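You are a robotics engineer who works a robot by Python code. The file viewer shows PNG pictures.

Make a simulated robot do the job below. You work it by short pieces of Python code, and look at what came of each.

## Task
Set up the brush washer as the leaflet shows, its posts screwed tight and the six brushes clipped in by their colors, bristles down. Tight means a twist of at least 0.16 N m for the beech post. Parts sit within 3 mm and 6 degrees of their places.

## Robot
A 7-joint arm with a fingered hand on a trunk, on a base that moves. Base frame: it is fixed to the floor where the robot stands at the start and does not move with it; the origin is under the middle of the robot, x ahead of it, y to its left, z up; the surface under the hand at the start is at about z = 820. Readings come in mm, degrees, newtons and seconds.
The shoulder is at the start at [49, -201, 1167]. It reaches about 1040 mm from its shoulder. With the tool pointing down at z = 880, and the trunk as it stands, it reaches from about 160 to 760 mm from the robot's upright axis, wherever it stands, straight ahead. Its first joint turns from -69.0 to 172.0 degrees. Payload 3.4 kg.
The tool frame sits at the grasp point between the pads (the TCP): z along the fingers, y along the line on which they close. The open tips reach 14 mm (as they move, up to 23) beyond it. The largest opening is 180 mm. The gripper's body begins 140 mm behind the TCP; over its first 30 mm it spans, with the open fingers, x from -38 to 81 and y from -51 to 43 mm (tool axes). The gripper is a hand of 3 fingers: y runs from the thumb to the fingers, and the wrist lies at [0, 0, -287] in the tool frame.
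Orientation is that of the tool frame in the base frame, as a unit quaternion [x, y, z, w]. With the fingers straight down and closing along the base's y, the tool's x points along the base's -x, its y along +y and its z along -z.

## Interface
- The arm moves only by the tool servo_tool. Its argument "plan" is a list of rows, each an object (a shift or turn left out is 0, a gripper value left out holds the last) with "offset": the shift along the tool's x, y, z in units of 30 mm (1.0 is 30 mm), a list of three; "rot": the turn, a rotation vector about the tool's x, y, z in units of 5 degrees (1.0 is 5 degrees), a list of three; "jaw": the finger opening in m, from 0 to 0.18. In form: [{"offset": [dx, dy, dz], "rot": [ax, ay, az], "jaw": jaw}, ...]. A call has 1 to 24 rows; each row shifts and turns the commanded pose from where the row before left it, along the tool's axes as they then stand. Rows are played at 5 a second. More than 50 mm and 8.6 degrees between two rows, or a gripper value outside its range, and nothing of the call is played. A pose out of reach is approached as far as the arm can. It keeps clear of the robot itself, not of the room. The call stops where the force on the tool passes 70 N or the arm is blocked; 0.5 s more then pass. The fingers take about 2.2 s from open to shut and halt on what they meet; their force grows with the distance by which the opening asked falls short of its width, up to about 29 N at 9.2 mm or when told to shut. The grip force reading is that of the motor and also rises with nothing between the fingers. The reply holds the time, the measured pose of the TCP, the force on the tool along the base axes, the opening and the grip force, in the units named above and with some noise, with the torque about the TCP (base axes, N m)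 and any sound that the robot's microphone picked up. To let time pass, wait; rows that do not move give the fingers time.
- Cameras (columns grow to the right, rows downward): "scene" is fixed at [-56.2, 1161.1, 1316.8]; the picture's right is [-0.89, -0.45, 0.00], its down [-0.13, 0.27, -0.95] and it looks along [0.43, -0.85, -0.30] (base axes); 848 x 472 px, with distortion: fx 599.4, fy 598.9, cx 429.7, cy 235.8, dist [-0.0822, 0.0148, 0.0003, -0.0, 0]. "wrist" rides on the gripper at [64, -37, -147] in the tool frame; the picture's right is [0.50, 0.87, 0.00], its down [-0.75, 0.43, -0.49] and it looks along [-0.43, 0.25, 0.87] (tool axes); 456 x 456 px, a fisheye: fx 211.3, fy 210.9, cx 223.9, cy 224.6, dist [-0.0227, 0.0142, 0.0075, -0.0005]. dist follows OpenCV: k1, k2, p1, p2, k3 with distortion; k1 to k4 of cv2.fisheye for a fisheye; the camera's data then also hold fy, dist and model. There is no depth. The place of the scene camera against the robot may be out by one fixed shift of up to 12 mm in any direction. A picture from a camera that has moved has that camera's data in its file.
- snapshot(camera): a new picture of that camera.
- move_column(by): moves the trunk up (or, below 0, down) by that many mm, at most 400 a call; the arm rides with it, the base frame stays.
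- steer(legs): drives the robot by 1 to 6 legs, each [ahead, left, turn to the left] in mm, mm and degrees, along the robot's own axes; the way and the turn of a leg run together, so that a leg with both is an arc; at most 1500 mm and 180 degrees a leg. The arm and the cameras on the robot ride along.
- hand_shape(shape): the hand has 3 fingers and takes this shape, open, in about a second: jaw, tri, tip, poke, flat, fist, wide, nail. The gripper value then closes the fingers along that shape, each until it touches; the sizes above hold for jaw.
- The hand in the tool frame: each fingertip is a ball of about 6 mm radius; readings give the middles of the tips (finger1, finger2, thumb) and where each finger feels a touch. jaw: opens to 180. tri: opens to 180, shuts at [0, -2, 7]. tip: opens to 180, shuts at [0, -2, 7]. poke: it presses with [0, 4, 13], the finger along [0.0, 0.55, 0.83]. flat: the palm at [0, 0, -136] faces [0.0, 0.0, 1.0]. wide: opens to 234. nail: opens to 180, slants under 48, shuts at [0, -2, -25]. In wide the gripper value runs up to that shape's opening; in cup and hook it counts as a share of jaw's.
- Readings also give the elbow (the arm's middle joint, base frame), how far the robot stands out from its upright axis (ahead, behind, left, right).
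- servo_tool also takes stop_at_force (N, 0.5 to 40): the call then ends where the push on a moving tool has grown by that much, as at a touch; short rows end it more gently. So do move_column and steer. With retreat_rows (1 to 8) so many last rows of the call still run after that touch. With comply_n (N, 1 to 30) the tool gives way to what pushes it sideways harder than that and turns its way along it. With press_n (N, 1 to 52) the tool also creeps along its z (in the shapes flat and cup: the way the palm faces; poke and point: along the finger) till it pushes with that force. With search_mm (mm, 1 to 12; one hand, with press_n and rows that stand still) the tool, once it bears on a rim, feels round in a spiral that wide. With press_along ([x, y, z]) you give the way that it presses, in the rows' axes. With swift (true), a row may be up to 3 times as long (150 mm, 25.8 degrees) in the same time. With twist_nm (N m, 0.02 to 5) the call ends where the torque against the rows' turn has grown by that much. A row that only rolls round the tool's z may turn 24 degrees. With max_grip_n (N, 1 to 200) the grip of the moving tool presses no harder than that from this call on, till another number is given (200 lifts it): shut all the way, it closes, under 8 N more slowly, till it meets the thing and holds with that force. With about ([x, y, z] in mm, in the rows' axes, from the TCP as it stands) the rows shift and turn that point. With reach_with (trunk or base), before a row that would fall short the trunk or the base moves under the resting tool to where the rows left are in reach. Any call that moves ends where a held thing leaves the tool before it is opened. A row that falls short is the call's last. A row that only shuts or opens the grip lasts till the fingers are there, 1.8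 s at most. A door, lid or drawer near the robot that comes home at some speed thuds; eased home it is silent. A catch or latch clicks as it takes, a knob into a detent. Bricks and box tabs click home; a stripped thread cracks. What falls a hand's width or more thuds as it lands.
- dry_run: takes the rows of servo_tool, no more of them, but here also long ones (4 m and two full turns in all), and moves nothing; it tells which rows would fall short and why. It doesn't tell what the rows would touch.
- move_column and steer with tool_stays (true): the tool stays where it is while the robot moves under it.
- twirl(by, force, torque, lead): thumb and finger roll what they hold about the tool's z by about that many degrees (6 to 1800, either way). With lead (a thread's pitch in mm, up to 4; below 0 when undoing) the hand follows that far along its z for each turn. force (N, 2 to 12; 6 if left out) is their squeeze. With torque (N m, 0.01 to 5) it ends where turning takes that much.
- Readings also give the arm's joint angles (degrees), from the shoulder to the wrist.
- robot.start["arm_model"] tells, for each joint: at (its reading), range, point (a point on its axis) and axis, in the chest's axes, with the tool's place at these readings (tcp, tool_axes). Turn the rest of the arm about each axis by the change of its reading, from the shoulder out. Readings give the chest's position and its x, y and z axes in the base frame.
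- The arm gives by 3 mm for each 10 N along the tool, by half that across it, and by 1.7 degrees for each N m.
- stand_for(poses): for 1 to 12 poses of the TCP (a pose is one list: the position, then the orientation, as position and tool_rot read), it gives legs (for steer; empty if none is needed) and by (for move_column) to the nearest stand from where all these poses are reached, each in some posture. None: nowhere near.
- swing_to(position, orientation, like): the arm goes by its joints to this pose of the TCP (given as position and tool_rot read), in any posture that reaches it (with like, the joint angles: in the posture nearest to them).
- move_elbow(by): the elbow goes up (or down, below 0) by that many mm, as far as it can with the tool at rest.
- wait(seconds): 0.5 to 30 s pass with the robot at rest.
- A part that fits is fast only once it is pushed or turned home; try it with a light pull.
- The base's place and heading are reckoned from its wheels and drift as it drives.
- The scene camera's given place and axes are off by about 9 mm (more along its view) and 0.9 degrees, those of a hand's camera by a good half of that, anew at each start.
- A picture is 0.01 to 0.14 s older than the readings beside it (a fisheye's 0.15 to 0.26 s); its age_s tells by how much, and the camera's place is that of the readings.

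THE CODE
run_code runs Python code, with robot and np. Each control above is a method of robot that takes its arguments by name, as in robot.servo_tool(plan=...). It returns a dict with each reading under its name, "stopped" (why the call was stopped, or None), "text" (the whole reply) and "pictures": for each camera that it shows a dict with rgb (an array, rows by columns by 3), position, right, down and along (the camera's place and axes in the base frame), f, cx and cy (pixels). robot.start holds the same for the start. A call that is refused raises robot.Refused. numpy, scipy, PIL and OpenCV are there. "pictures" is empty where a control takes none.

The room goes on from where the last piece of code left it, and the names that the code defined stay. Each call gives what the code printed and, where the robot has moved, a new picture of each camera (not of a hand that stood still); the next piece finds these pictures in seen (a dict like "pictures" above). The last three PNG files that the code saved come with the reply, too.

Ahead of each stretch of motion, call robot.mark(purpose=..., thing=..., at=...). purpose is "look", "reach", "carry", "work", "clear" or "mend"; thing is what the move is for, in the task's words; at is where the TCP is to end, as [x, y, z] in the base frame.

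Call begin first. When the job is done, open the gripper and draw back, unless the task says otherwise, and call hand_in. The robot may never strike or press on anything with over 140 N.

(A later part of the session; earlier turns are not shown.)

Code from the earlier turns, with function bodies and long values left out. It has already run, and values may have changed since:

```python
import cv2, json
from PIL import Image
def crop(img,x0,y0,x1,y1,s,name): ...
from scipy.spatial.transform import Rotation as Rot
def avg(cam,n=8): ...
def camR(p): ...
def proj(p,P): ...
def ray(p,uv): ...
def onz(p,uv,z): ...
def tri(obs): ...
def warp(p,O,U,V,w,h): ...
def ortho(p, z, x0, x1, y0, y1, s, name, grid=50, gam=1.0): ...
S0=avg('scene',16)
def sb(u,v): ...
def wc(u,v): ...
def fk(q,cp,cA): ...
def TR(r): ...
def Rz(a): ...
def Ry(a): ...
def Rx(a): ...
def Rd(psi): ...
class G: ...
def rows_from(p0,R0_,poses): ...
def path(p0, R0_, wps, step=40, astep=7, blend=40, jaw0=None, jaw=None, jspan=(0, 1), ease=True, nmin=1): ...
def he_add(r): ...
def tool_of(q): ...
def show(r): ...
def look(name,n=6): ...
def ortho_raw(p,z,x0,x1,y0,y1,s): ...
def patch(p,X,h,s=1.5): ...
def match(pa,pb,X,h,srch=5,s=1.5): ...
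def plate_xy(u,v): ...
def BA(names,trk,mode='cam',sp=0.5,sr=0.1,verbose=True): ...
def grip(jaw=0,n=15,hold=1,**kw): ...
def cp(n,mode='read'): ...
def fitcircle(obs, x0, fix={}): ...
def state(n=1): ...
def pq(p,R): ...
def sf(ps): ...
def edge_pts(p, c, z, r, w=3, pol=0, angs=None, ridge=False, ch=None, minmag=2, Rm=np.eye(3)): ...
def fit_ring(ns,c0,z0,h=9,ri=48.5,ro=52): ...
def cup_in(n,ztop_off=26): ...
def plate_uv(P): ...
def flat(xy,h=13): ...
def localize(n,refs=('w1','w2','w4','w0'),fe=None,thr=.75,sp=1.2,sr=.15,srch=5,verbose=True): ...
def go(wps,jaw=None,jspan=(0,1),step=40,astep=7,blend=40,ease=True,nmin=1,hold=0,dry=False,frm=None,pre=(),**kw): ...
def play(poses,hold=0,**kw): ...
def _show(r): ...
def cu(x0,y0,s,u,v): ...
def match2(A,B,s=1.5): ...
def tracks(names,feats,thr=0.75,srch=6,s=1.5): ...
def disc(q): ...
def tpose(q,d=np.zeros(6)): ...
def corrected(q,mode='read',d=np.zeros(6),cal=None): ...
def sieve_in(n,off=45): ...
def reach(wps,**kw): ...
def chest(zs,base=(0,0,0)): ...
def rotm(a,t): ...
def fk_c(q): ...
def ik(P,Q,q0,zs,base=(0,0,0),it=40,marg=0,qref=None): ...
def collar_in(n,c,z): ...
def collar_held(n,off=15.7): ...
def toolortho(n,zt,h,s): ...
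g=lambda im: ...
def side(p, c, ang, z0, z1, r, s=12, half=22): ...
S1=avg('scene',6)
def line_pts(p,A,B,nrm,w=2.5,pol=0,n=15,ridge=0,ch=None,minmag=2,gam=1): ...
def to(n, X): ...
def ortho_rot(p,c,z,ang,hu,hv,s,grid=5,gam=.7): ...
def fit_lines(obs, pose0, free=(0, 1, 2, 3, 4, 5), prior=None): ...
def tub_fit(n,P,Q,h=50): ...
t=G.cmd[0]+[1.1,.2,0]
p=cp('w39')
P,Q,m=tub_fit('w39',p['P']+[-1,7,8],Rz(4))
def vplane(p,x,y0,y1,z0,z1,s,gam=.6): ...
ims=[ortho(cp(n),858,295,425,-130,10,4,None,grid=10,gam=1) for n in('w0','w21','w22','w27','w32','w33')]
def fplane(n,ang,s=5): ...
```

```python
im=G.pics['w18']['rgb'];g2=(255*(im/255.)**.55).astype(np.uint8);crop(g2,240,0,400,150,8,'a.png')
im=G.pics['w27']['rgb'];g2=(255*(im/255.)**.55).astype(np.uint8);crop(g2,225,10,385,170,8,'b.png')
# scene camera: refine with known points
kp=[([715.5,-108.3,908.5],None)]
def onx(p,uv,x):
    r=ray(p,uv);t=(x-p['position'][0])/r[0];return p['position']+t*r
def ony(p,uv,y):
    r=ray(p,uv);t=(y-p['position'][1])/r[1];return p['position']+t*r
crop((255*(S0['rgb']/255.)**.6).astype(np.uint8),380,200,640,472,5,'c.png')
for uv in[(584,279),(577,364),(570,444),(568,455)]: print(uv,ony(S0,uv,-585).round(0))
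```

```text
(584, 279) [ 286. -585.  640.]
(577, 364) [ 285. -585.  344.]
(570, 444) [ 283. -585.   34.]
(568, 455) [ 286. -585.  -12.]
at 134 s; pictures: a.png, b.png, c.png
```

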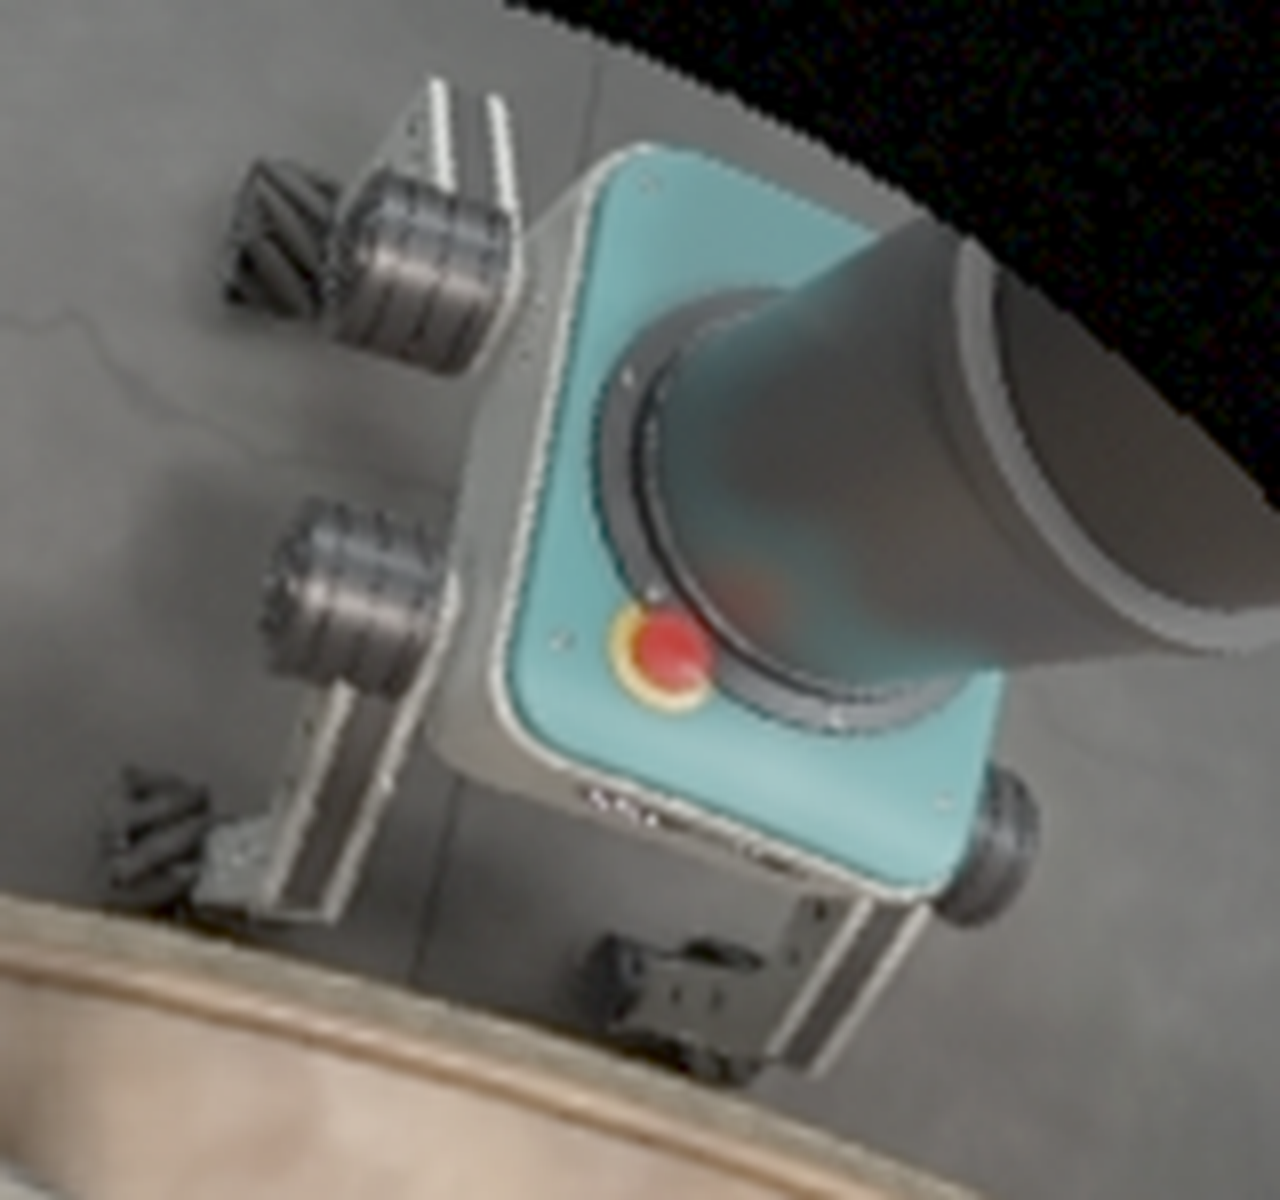

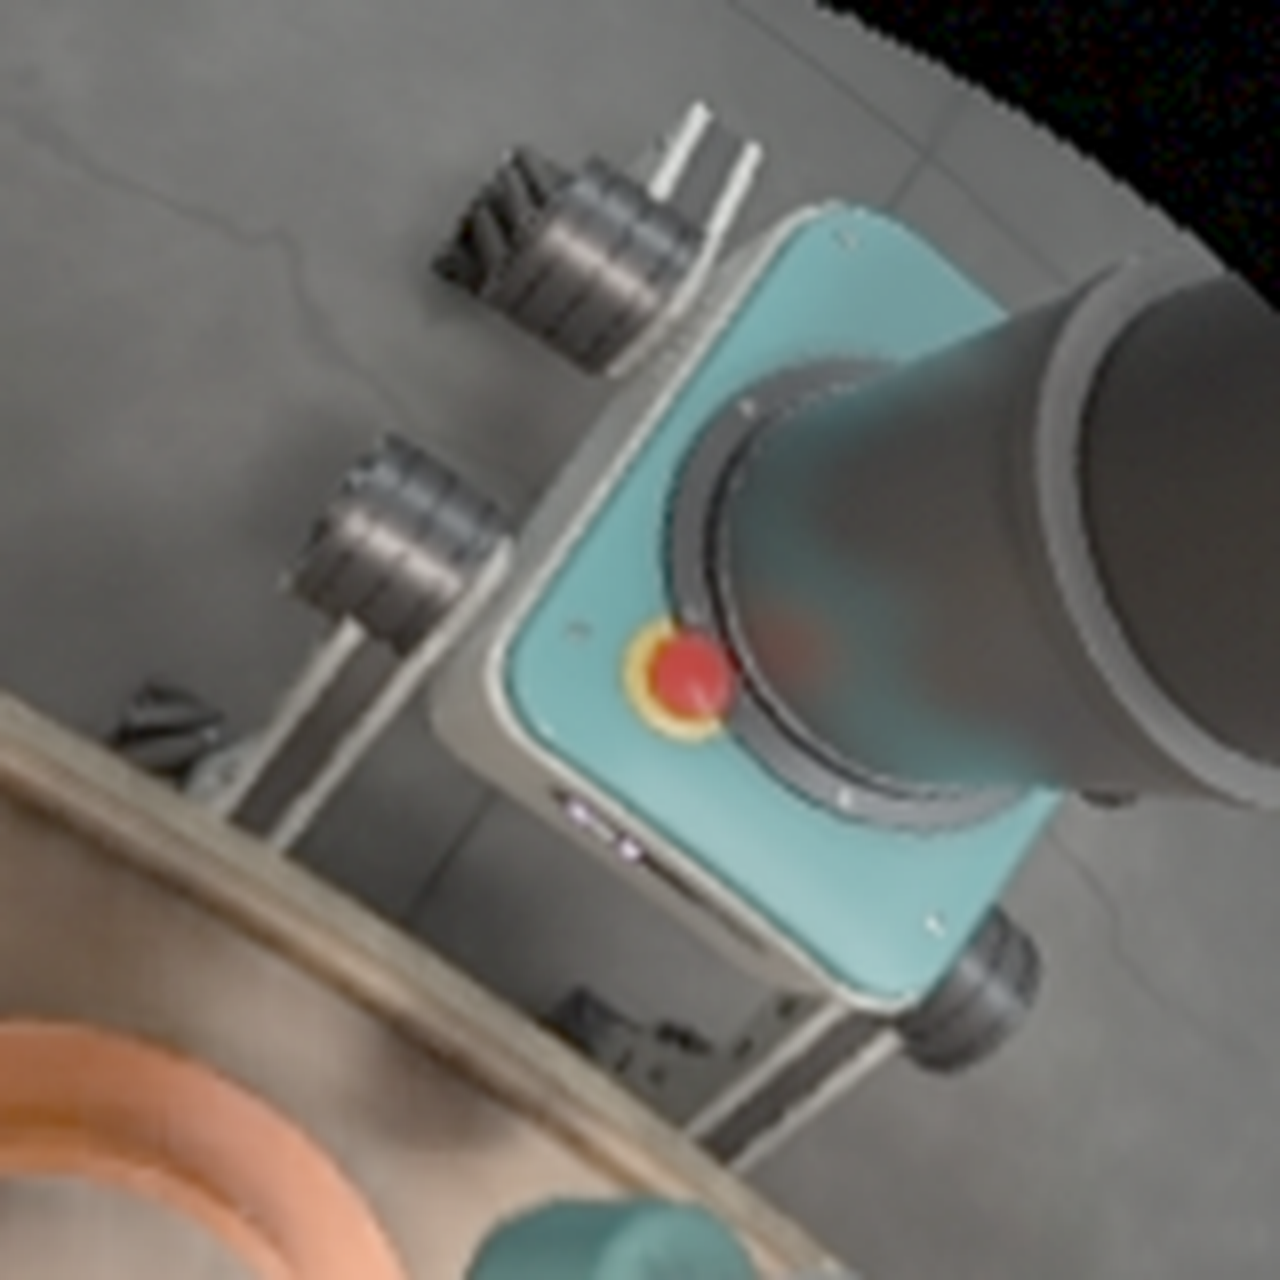

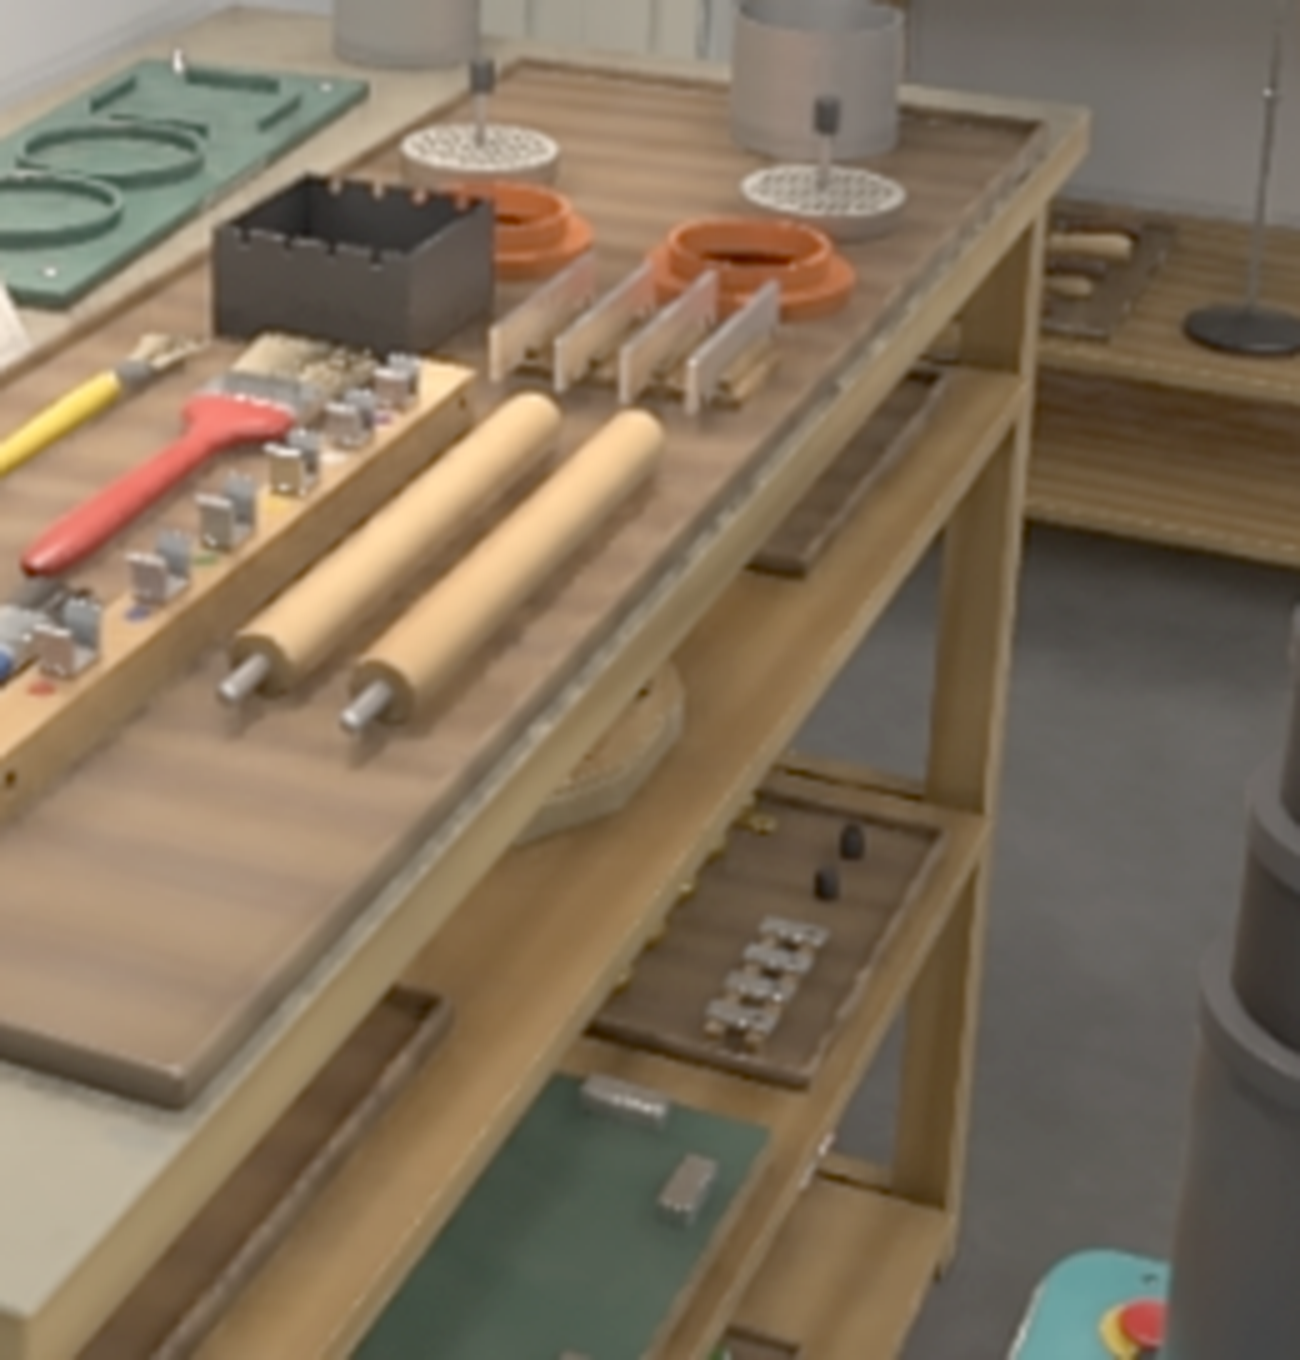

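```python
p=cp('w18');p2=cp('w27')
print('rear knee',tri([(p,cu(240,0,8,437,82)),(p2,cu(225,10,8,702,105))]))
for z in(200,250,300): print('front knee',z,onz(p,cu(240,0,8,330,920),z).round(0),'rear',onz(p,cu(240,0,8,492,97),z).round(0))
print('front wheel rear edge',onz(p,cu(240,0,8,160,778),60).round(0),'front edge',onz(p,cu(240,0,8,135,905),60).round(0))
print('rear wheel',onz(p,cu(240,0,8,290,168),60).round(0),onz(p,cu(240,0,8,255,318),60).round(0))
print('table edge',onz(p,cu(240,0,8,400,985),820).round(0))
ortho(p,825,240,600,-100,500,2.5,'a.png')
q0=np.array(G.last['joint angles'])
def best(P,Q,zs,base,seeds=None):
    out=[]
    for s_ in (seeds or [q0,[80,40,-100,115,72,-77,0],[80,40,-100,115,72,-77,100],[80,40,-100,115,72,-77,-100],[95,20,-95,60,90,-85,60]]):
        out.append(ik(P,Q,s_,zs,base,it=60))
    return min(out,key=lambda a:a[1])
T2={'slat319':([319,-58,858],Rd(-90)),'slat409':([409,-58,858],Rd(-90)),'far slot':([765.6,-328,901],Rd(-86)),'far slot hi':([765.6,-328,935],Rd(-86)),'post pick':([323,230,845],Rd(-90)),'R top':([778,-402,1090],Rd(0)),'R top hi':([778,-402,1135],Rd(0))}
for base in((0,0,0),(20,-150,0),(25,-120,0)):
    print(base)
    for k,(P,Q) in T2.items(): print('  %-11s'%k,' '.join('%3.0f/%3.0f'%(lambda a:(a[1],a[0][3]))(best(P,Q,zs,base)) for zs in(1250,1329,1380,1430)))
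```

```text
rear knee (array([-211.67479168, -158.58748689,  265.63350599]), [array([ 0.2, -0.3]), array([-0.3,  0.2])])
front knee 200 [ 232. -113.  200.] rear [-253. -116.  200.]
front knee 250 [ 235. -126.  250.] rear [-222. -128.  250.]
front knee 300 [ 238. -139.  300.] rear [-190. -141.  300.]
front wheel rear edge [ 164. -192.   60.] front edge [ 243. -191.   60.]
rear wheel [-246. -189.   60.] [-137. -192.   60.]
table edge [ 276. -257.  820.]
(0, 0, 0)
  slat319       5/144   0/138   0/133   0/126
  slat409       0/132   0/125   0/120   0/114
  far slot      0/ 31  12/ 20  20/ 20  32/ 12
  far slot hi   0/ 35   8/ 20  14/ 20  23/ 24
  post pick     0/108   0/101   0/ 97   0/ 90
  R top        24/ 15  24/ 15  22/ 18  24/ 26
  R top hi     31/ 29  27/ 13  23/ 16  22/ 18
(20, -150, 0)
  slat319       0/133   0/127   0/121   0/116
  slat409       0/122   0/115   0/110   0/104
  far slot      0/ 55   0/ 42   0/ 30   9/ 20
  far slot hi   0/ 56   0/ 46   0/ 39   1/ 20
  post pick    27/ 88  26/ 80  27/ 75  31/ 69
  R top         0/ 41   0/ 41   0/ 42   0/ 41
  R top hi      0/ 31   0/ 37   0/ 41   0/ 42
(25, -120, 0)
  slat319       0/137   0/131   0/125   0/120
  slat409       0/125   0/119   0/114   0/108
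  far slot      0/ 57   0/ 46   0/ 36   5/ 20
  far slot hi   0/ 58   0/ 50   0/ 43   0/ 30
  post pick     5/ 89   4/ 81   5/ 75   9/ 69
  R top         0/ 43   0/ 43   0/ 44   0/ 43
  R top hi      0/ 34   0/ 39   0/ 43   0/ 44
at 134 s; pictures: a.png
```

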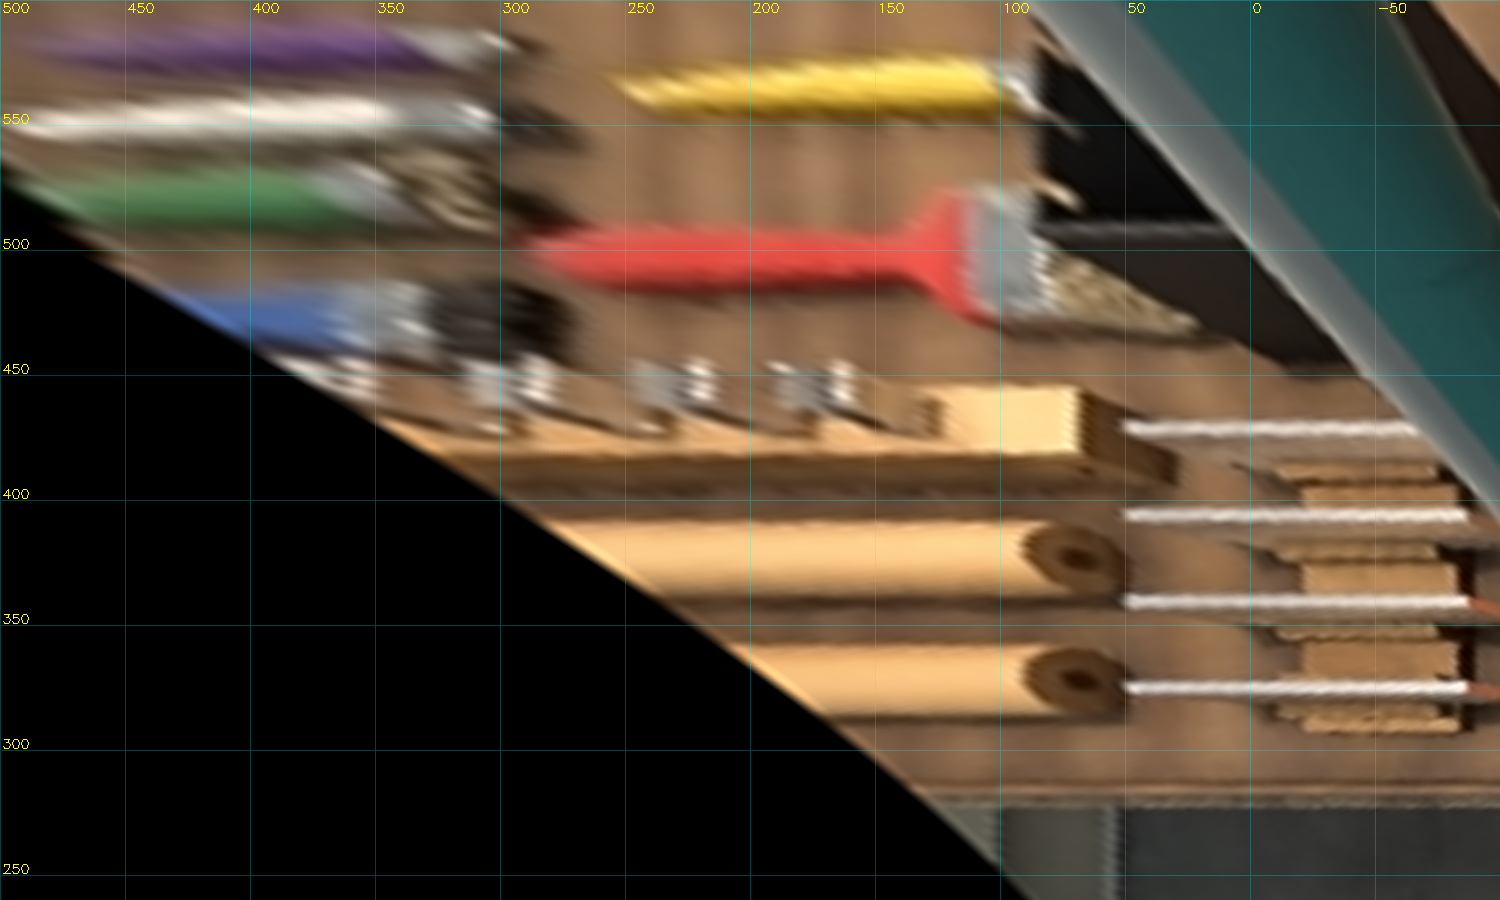

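```python
robot.mark(purpose='clear',thing='tub',at=[725,-333,935])
r=grip(128,7,hold=0)
r=go([([733,-337,910],Rd(3)),([715,-328,935],Rd(-5))],step=30,blend=15)
look('w40');localize('w40')
robot.mark(purpose='reach',thing='first slat',at=[409,-58,858])
r=robot.steer(legs=[[22,-100,0]],tool_stays=True);show(r);print(r['text'])
look('w41');localize('w41',sp=5,sr=.5,srch=10)
```

```text
t 135.7 p [ 733.1 -337.1  877.4] z [ 0.002 -0.002 -1.   ] y [-0.088  0.996 -0.002] F [-0.5, -0.7, -0.2] T [-0.01, 0.01, -0.04] open 128.0 gf 0.1 stop None
   q [77.8, 27.2, -92.6, 45.1, 87.5, -76.0, -76.5] tips [[60.8, 36.0, 7.4], [-61.1, 36.1, 7.2], [0.6, -69.6, 6.5]] {'mean force': [-0.12, 0.36, 0.36]}
t 137.1 p [ 713.1 -327.9  931.5] z [ 0.004 -0.002 -1.   ] y [ 0.088  0.996 -0.002] F [0.5, 0.5, 0.9] T [-0.01, -0.04, 0.01] open 128.0 gf 0.1 stop None
   q [81.4, 35.0, -91.3, 61.9, 85.9, -80.7, -57.7] tips [[60.7, 35.3, 6.9], [-61.1, 36.1, 7.2], [0.6, -69.6, 6.5]] {}
   err [-1.9  0.1 -3.5] [-0.12 -0.22 -0.04]
w40 [ 713.6 -326.5  932.1]
loc w40 13 D [ 2.46 -1.74  0.29 -0.01  0.02  0.36] med 0.13
t 139.9 p [ 713.1 -327.9  932.5] z [ 0.004 -0.002 -1.   ] y [ 0.088  0.996 -0.002] F [-1.1, 0.3, 0.3] T [0.02, 0.02, -0.05] open 128.0 gf 0.1 stop None
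   q [80.9, 32.6, -91.6, 73.6, 83.6, -81.4, -43.4] tips [[60.7, 35.3, 6.9], [-61.1, 36.1, 7.2], [0.6, -69.6, 6.5]] {}
time_s: 139.9
position: [713.1, -327.9, 932.5]
tool_rot: [0.044, 0.999, -0.001, 0.002]
force: [-1.1, 0.3, 0.3]
wrist_torque: [0.02, 0.02, -0.05]
opening: 128.0
gripper_force: 0.1
shape: tri
fingertips: [[60.7, 35.3, 6.9], [-61.1, 36.1, 7.2], [0.6, -69.6, 6.5]]
joint angles: [80.9, 32.6, -91.6, 73.6, 83.6, -81.4, -43.4]
elbow: [378.8, -481.3, 1276.9]
trunk travel left (down, up): [-441.0, 101.0]
robot x, y, heading: [25.0, -100.1, 0.0]
stands out: [776.0, 276.0, 265.0, 460.0]
chest position: [29.2, -105.3, 1335.2]
chest axes: [[1.0, -0.0011, -0.0094], [0.0011, 1.0, 0.0043], [0.0094, -0.0043, 0.9999]]
w41 [ 712.8 -327.9  933.3]
loc w41 11 D [ 1.28 -1.17 -0.09 -0.14 -0.03  0.09] med 0.15
at 140 s; pictures: scene, wrist
```

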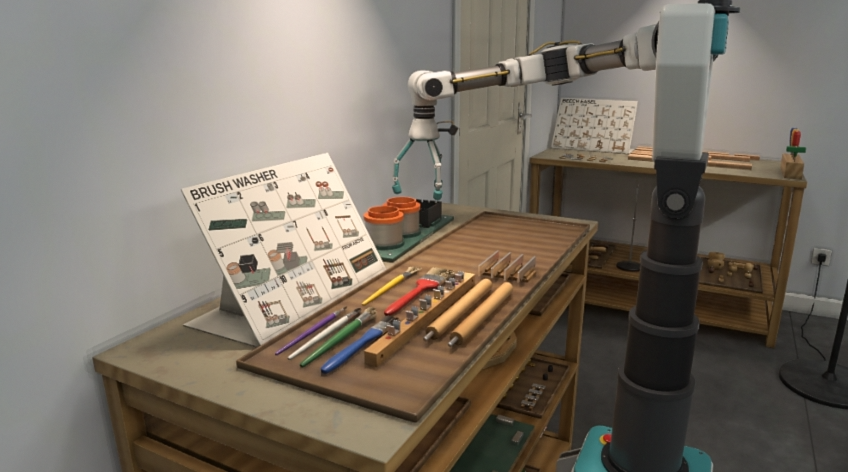

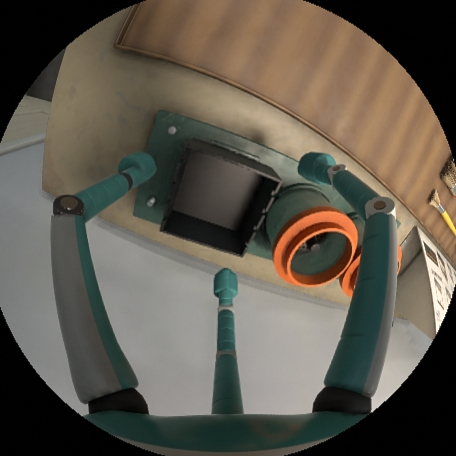

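```python
G.cmd=TR(G.last)
W=[([440,-85,925],Rd(-83)),([412,-58.5,885],Rd(-90))]
if reach(W+[([412,-58.5,858],None),([414,-60,900],None),([600,-300,950],Rd(-86)),([768,-328,935],Rd(-86)),([768,-328,900],None)]):
    r=go(W,jaw=21,jspan=(.1,.9),blend=25,step=38,hold=1)
    look('w42');localize('w42',sp=2,sr=.25,srch=7)
    ortho(cp('w42'),856.5,305,435,-130,10,7,'a.png',grid=10,gam=1)
```

```text
t 144.0 p [412.  -59.7 883.9] z [ 0.001 -0.001 -1.   ] y [1.    0.003 0.001] F [-0.2, 0.1, 0.1] T [0.01, -0.03, 0.04] open 20.5 gf 0.0 stop None
   q [66.6, 23.0, -94.8, 122.2, 63.9, -90.3, 99.9] tips [[14.2, 8.0, 6.7], [-13.8, 7.9, 5.6], [-0.4, -16.7, 7.1]] {}
   err [ 0.  -1.2 -1.1] [-0.08 -0.08  0.16]
w42 [414.2 -60.4 883.2]
loc w42 11 D [ 1.8  -0.18 -0.66  0.12  0.01  0.06] med 0.16
at 144 s; pictures: scene, wrist, a.png
```

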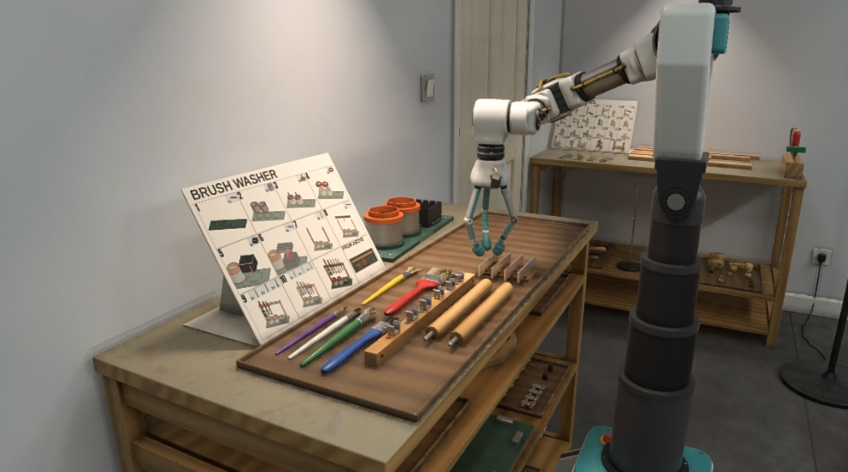

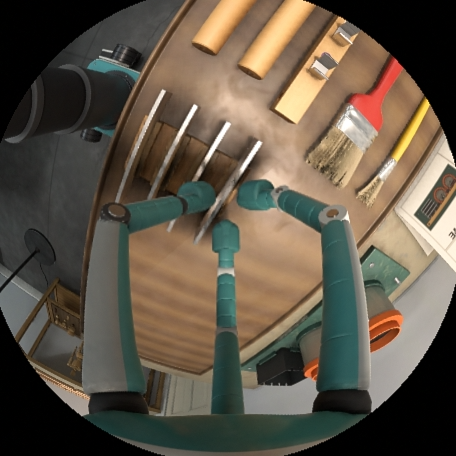

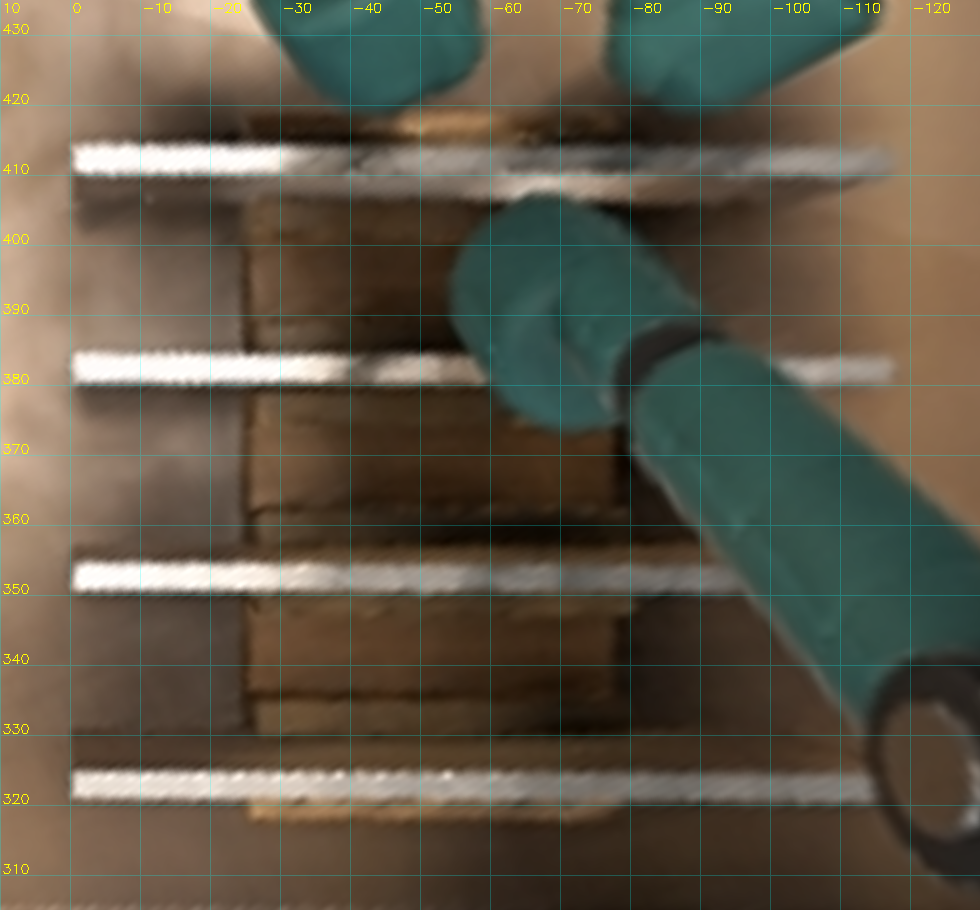

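```python
print(cp('w42')['P'])
tgt=to('w42',[412.4+2.8,-59.2,857.5]);print(tgt)
r=go([(tgt,Rd(-90.2))],step=10,stop_at_force=5)
if not r['stopped']:
    r=grip(0,8)
    look('w43');crop(G.pics['w43']['rgb'],130,110,320,300,6,'a.png')
```

```text
[414.49120415 -60.28594968 882.75456597]
[412.70879585 -57.41405032 859.74543403]
t 145.7 p [412.  -59.5 859.9] z [-0.003 -0.003 -1.   ] y [ 1.    -0.006 -0.003] F [-0.3, 0.4, 1.0] T [0.03, 0.0, -0.04] open 20.5 gf 0.1 stop None
   q [64.5, 22.7, -96.3, 120.0, 61.2, -88.6, 99.3] tips [[14.2, 8.0, 6.7], [-13.8, 7.9, 5.6], [-0.4, -16.7, 7.1]] {}
   err [-0.7 -2.1  0.2] [-0.16  0.16 -0.12]
t 147.2 p [412.3 -59.4 859.8] z [-0.003 -0.003 -1.   ] y [ 1.    -0.006 -0.003] F [-0.6, 0.4, 0.2] T [-0.01, 0.01, -0.06] open 3.3 gf 7.8 stop None
   q [64.5, 22.7, -96.3, 119.9, 61.2, -88.5, 99.2] tips [[4.6, 4.3, 7.2], [-4.9, 4.0, 6.6], [-0.5, -7.6, 6.6]] {'mean force': [-0.07, 0.01, 0.25], 'touch': [[2.1, 0.1, 7.0], [-3.0, 1.5, 6.6], [-0.4, -4.7, 6.3]]}
w43 [415.1 -58.2 857.8]
at 147 s; pictures: scene, wrist, a.png
```

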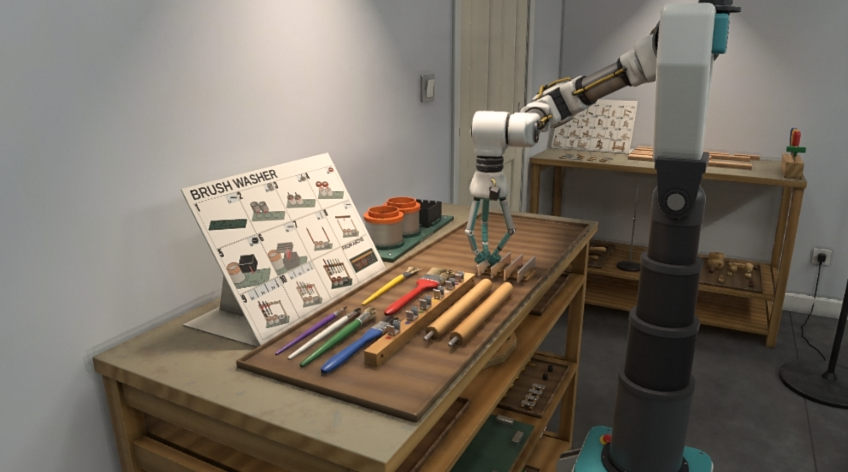

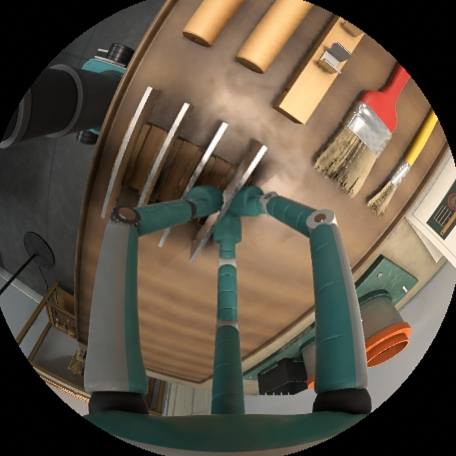

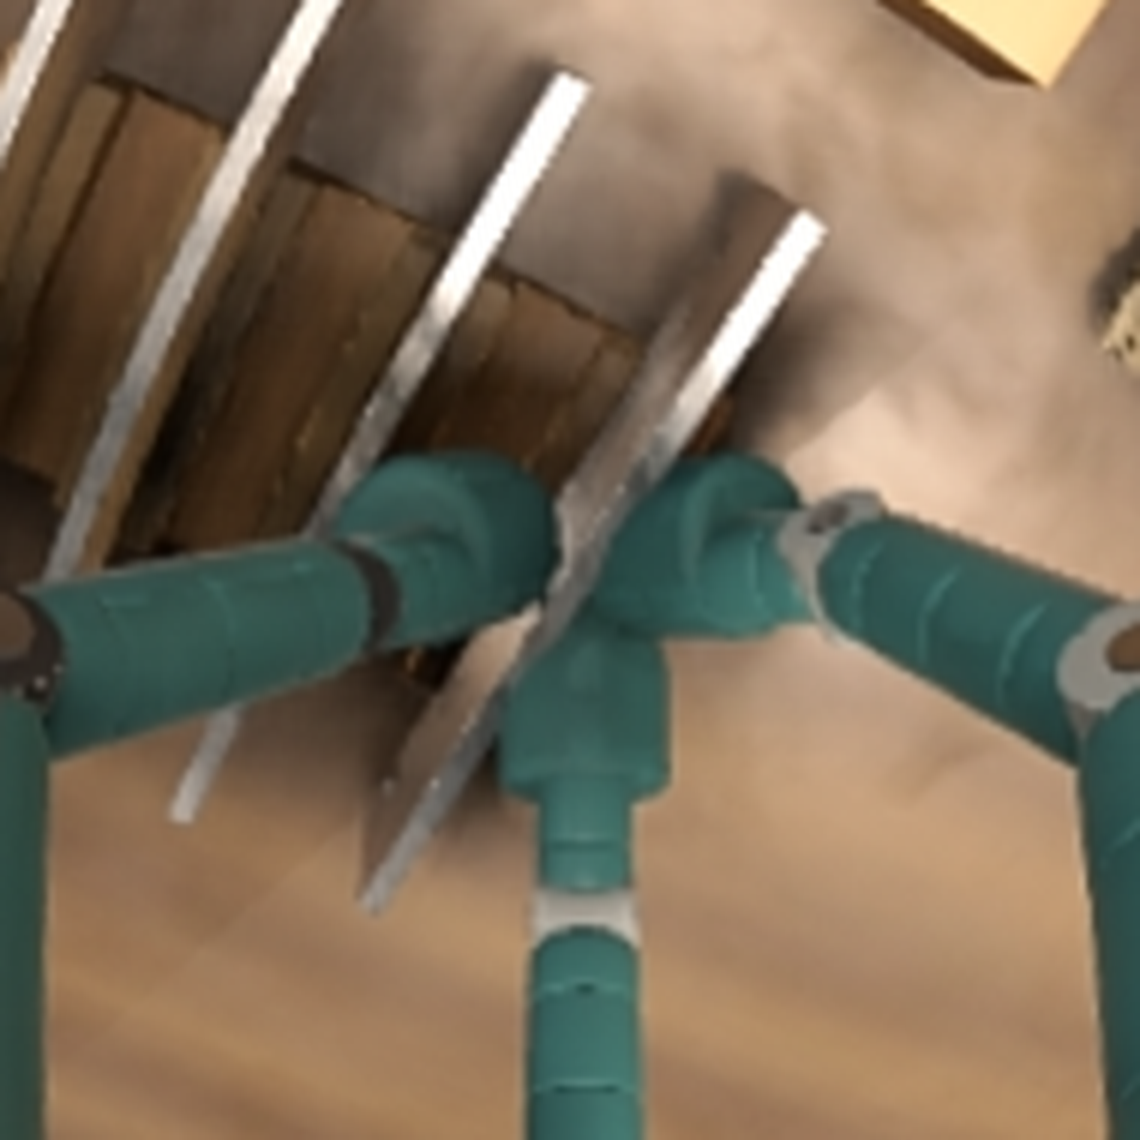

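```python
c=G.cmd[0]
W=[([c[0],c[1],895],Rd(-90)),([620,-320,945],Rd(-86)),([745,-335,940],Rd(-86)),([767,-328.5,930],Rd(-86)),([767,-328.5,920],Rd(-86))]
if reach(W+[([767,-328.5,900],None)]):
    robot.mark(purpose='carry',thing='first slat',at=[767,-328,902])
    r=go(W,step=36,blend=22,hold=2)
    look('w44');localize('w44')
    p=cp('w44');print(p['P'])
    ortho(p,p['P'][2]-2,670,800,-400,-260,8,'a.png',grid=10,gam=.7)
    ortho(p,887,670,800,-400,-260,8,'b.png',grid=10,gam=.6)
```

```text
t 152.0 p [ 766.5 -331.   918.7] z [ 0.002 -0.004 -1.   ] y [0.998 0.071 0.001] F [-0.1, 0.5, -1.0] T [0.0, -0.03, 0.01] open 3.0 gf 7.3 stop None
   q [78.3, 20.7, -86.3, 49.1, 81.3, -82.1, 24.6] tips [[4.5, 3.1, 7.2], [-4.3, 3.2, 7.0], [-0.2, -8.9, 8.0]] {'mean force': [0.04, -0.02, -0.33], 'touch': [[3.0, -0.4, 7.4], [-2.0, 0.3, 6.7], [-0.1, -4.9, 7.2]]}
   err [-0.5 -2.5 -1.3] [-0.24 -0.09  0.05]
w44 [ 768.5 -329.3  919.1]
loc w44 8 D [ 1.47  0.96 -0.3   0.02 -0.03  0.17] med 0.17
[ 768.54778685 -329.27571863  918.47614901]
at 152 s; pictures: scene, wrist, a.png, b.png
```

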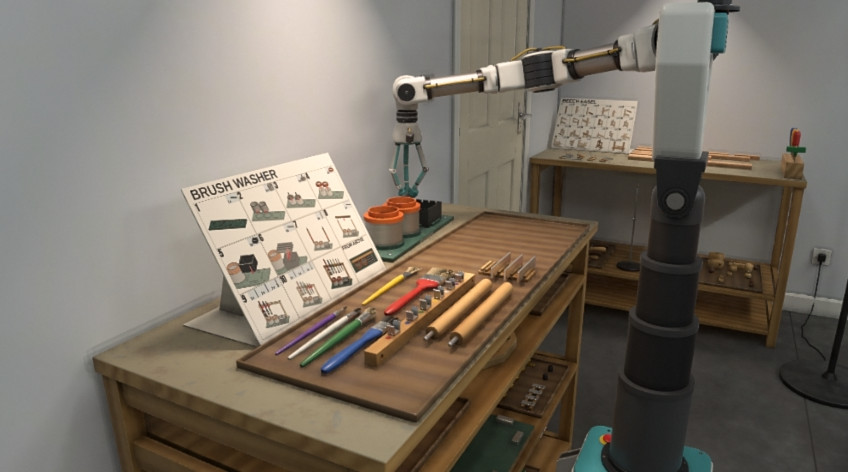

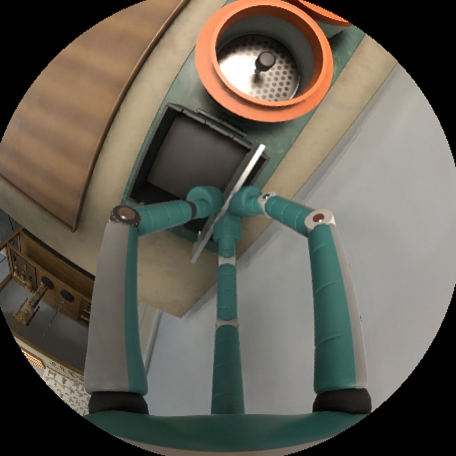

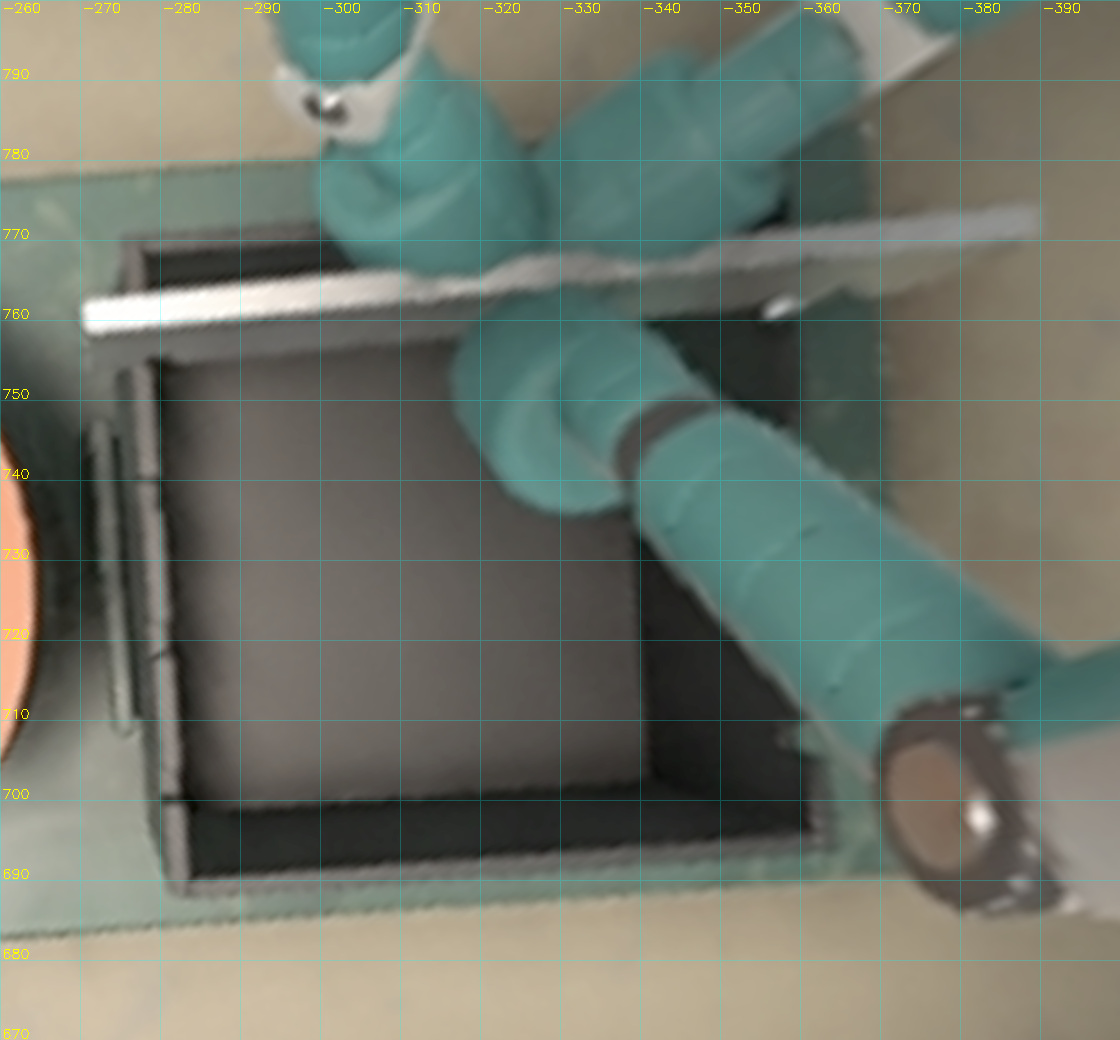

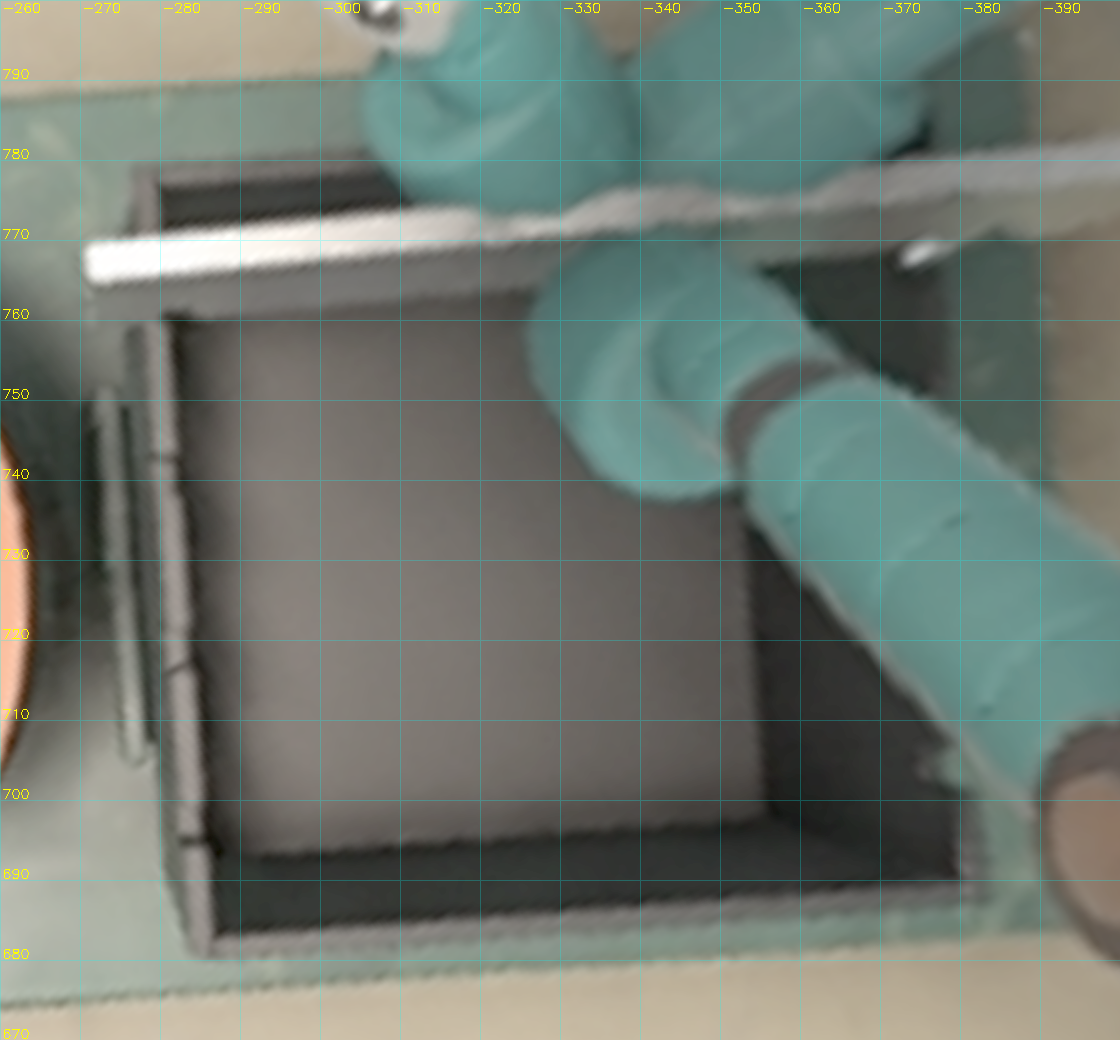

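```python
SL,ST,SH=118.,4.,24.5
def slat_fit(n,P,Q,free=(0,1,2,3,4,5),prior=(5,5,1,2,4,5),draw=None,bottom=True):
    # object frame: x across, y along, z up, origin top centre
    p=cp(n);P0,Q0=P,Q
    for w in(3,1.5,1.0):
        obs=[];h=SL/2;t=ST/2
        L=[([t,22,0],[t,h-2,0],[1,0,0],-1,14),([-t,22,0],[-t,h-2,0],[-1,0,0],-1,14),([t,-h+2,0],[t,-36,0],[1,0,0],0,10),([-t,-h+2,0],[-t,-30,0],[-1,0,0],0,10),
           ([-.4,h,0],[.4,h,0],[0,1,0],-1,5),([-.4,-h,0],[.4,-h,0],[0,-1,0],0,5)]
        for A,B,nr,pol,k in L:
            A=np.array(A,float);B=np.array(B,float);ww=w if abs(nr[0]) else w+1.5
            if pol==0 and abs(nr[0]): ww=min(w,1.8)
            e=line_pts(p,P+Q@A,P+Q@B,Q@nr,ww,pol,n=k,minmag=3,ch=[-.3,.3,1] if pol==0 else None);obs.append((p,e,A,B))
        if bottom:
            A=np.array([-t,12,-SH]);B=np.array([-t,42,-SH]);e=line_pts(p,P+Q@A,P+Q@B,Q@[-1,0,0],min(w,2),0,n=10,minmag=3);obs.append((p,e,A,B))
        P,Q,m=fit_lines(obs,(P0,Q0),free,prior)
    if draw:
        s=6;im=cv2.resize(p['rgb'],None,fx=s,fy=s,interpolation=cv2.INTER_CUBIC);im=(255*(im/255.)**.7).astype(np.uint8)
        for p_,e,A,B in obs:
            for uv in e: cv2.circle(im,tuple(((uv+.5)*s-.5).round().astype(int).tolist()),2,(255,0,0),-1)
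        for A,B in(([t,h,0],[t,-h,0]),([-t,h,0],[-t,-h,0]),([-t,h,-SH],[-t,-h,-SH]),([-t,h,0],[-t,h,-SH]),([-t,-h,0],[-t,-h,-SH]),([-t,h,0],[t,h,0]),([-t,-h,0],[t,-h,0])):
            pts=proj(p,P+np.linspace(A,B,20)@Q.T);cv2.polylines(im,[((pts+.5)*s-.5).round().astype(np.int32)],False,(0,255,0),1)
        Image.fromarray(im[100*s:280*s,120*s:290*s]).save(draw)
    return P,Q,m
def eul(Q): return Rot.from_matrix(Q).as_euler('xyz',degrees=True).round(2)
def tub_fit2(n,P=np.array([732.7,-330.6,887]),Q=Rz(4.05),h=50,far=True):
    p=cp(n);P0,Q0=P,Q
    for w in(2.2,1.2):
        obs=[]
        L=[([-h+3,-42,0],[-h+3,44,0],[-1,0,0],1),([-44,h-3,0],[-37,h-3,0],[0,1,0],1),([-29,h-3,0],[-15,h-3,0],[0,1,0],1),([-7,h-3,0],[7,h-3,0],[0,1,0],1),([-45,-h+3,0],[-37,-h+3,0],[0,-1,0],1),([-h,-45,0],[-h,45,0],[-1,0,0],0)]
        if far: L+=[([h-3,26,0],[h-3,45,0],[1,0,0],1),([39,h-3,0],[45,h-3,0],[0,1,0],1)]
        for A,B,nr,pol in L:
            e=line_pts(p,P+Q@A,P+Q@B,Q@nr,w,pol,n=10,minmag=4,gam=.6);obs.append((p,e,A,B))
        P,Q,m=fit_lines(obs,(P0,Q0),(0,1,2,5),(5,5,1,1,1,1))
    return P,Q,m
p=cp('w43');P,Q,m=slat_fit('w43',p['P']+[-2,0,-1],Rz(0),free=(0,1,2,4,5),prior=(5,5,5,1,3,5),draw='a.png');print('w43',(p['R'].T@(P-p['P'])).round(2),eul(Q),m)
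st43=p['R'].T@(P-p['P'])
p=cp('w44');P,Q,m=slat_fit('w44',p['P']+p['R']@st43,Rz(5.6),draw='b.png');print('w44',P.round(2),(p['R'].T@(P-p['P'])).round(2),eul(Q),m)
Pt,Qt,m=tub_fit2('w44');print('tub',Pt.round(2),eul(Qt),m)
for sgn in(1,-1): print('notch',(Qt.T@(P+Q@[0,sgn*48.5,-SH]-Pt)).round(2))
```

```text
w43 [ 0.18 -2.08  1.6 ] [-0.01  2.77 -0.43] 0.11782615873605765
w44 [ 766.21 -329.16  917.12] [ 0.29 -2.33  1.34] [-1.81  1.41  5.3 ] 0.0840311074315054
tub [ 733.16 -330.01  886.94] [0.   0.   4.18] 0.10517732645206015
notch [31.45 46.12  4.17]
notch [ 33.42 -50.81   7.23]
at 152 s; pictures: a.png, b.png
```

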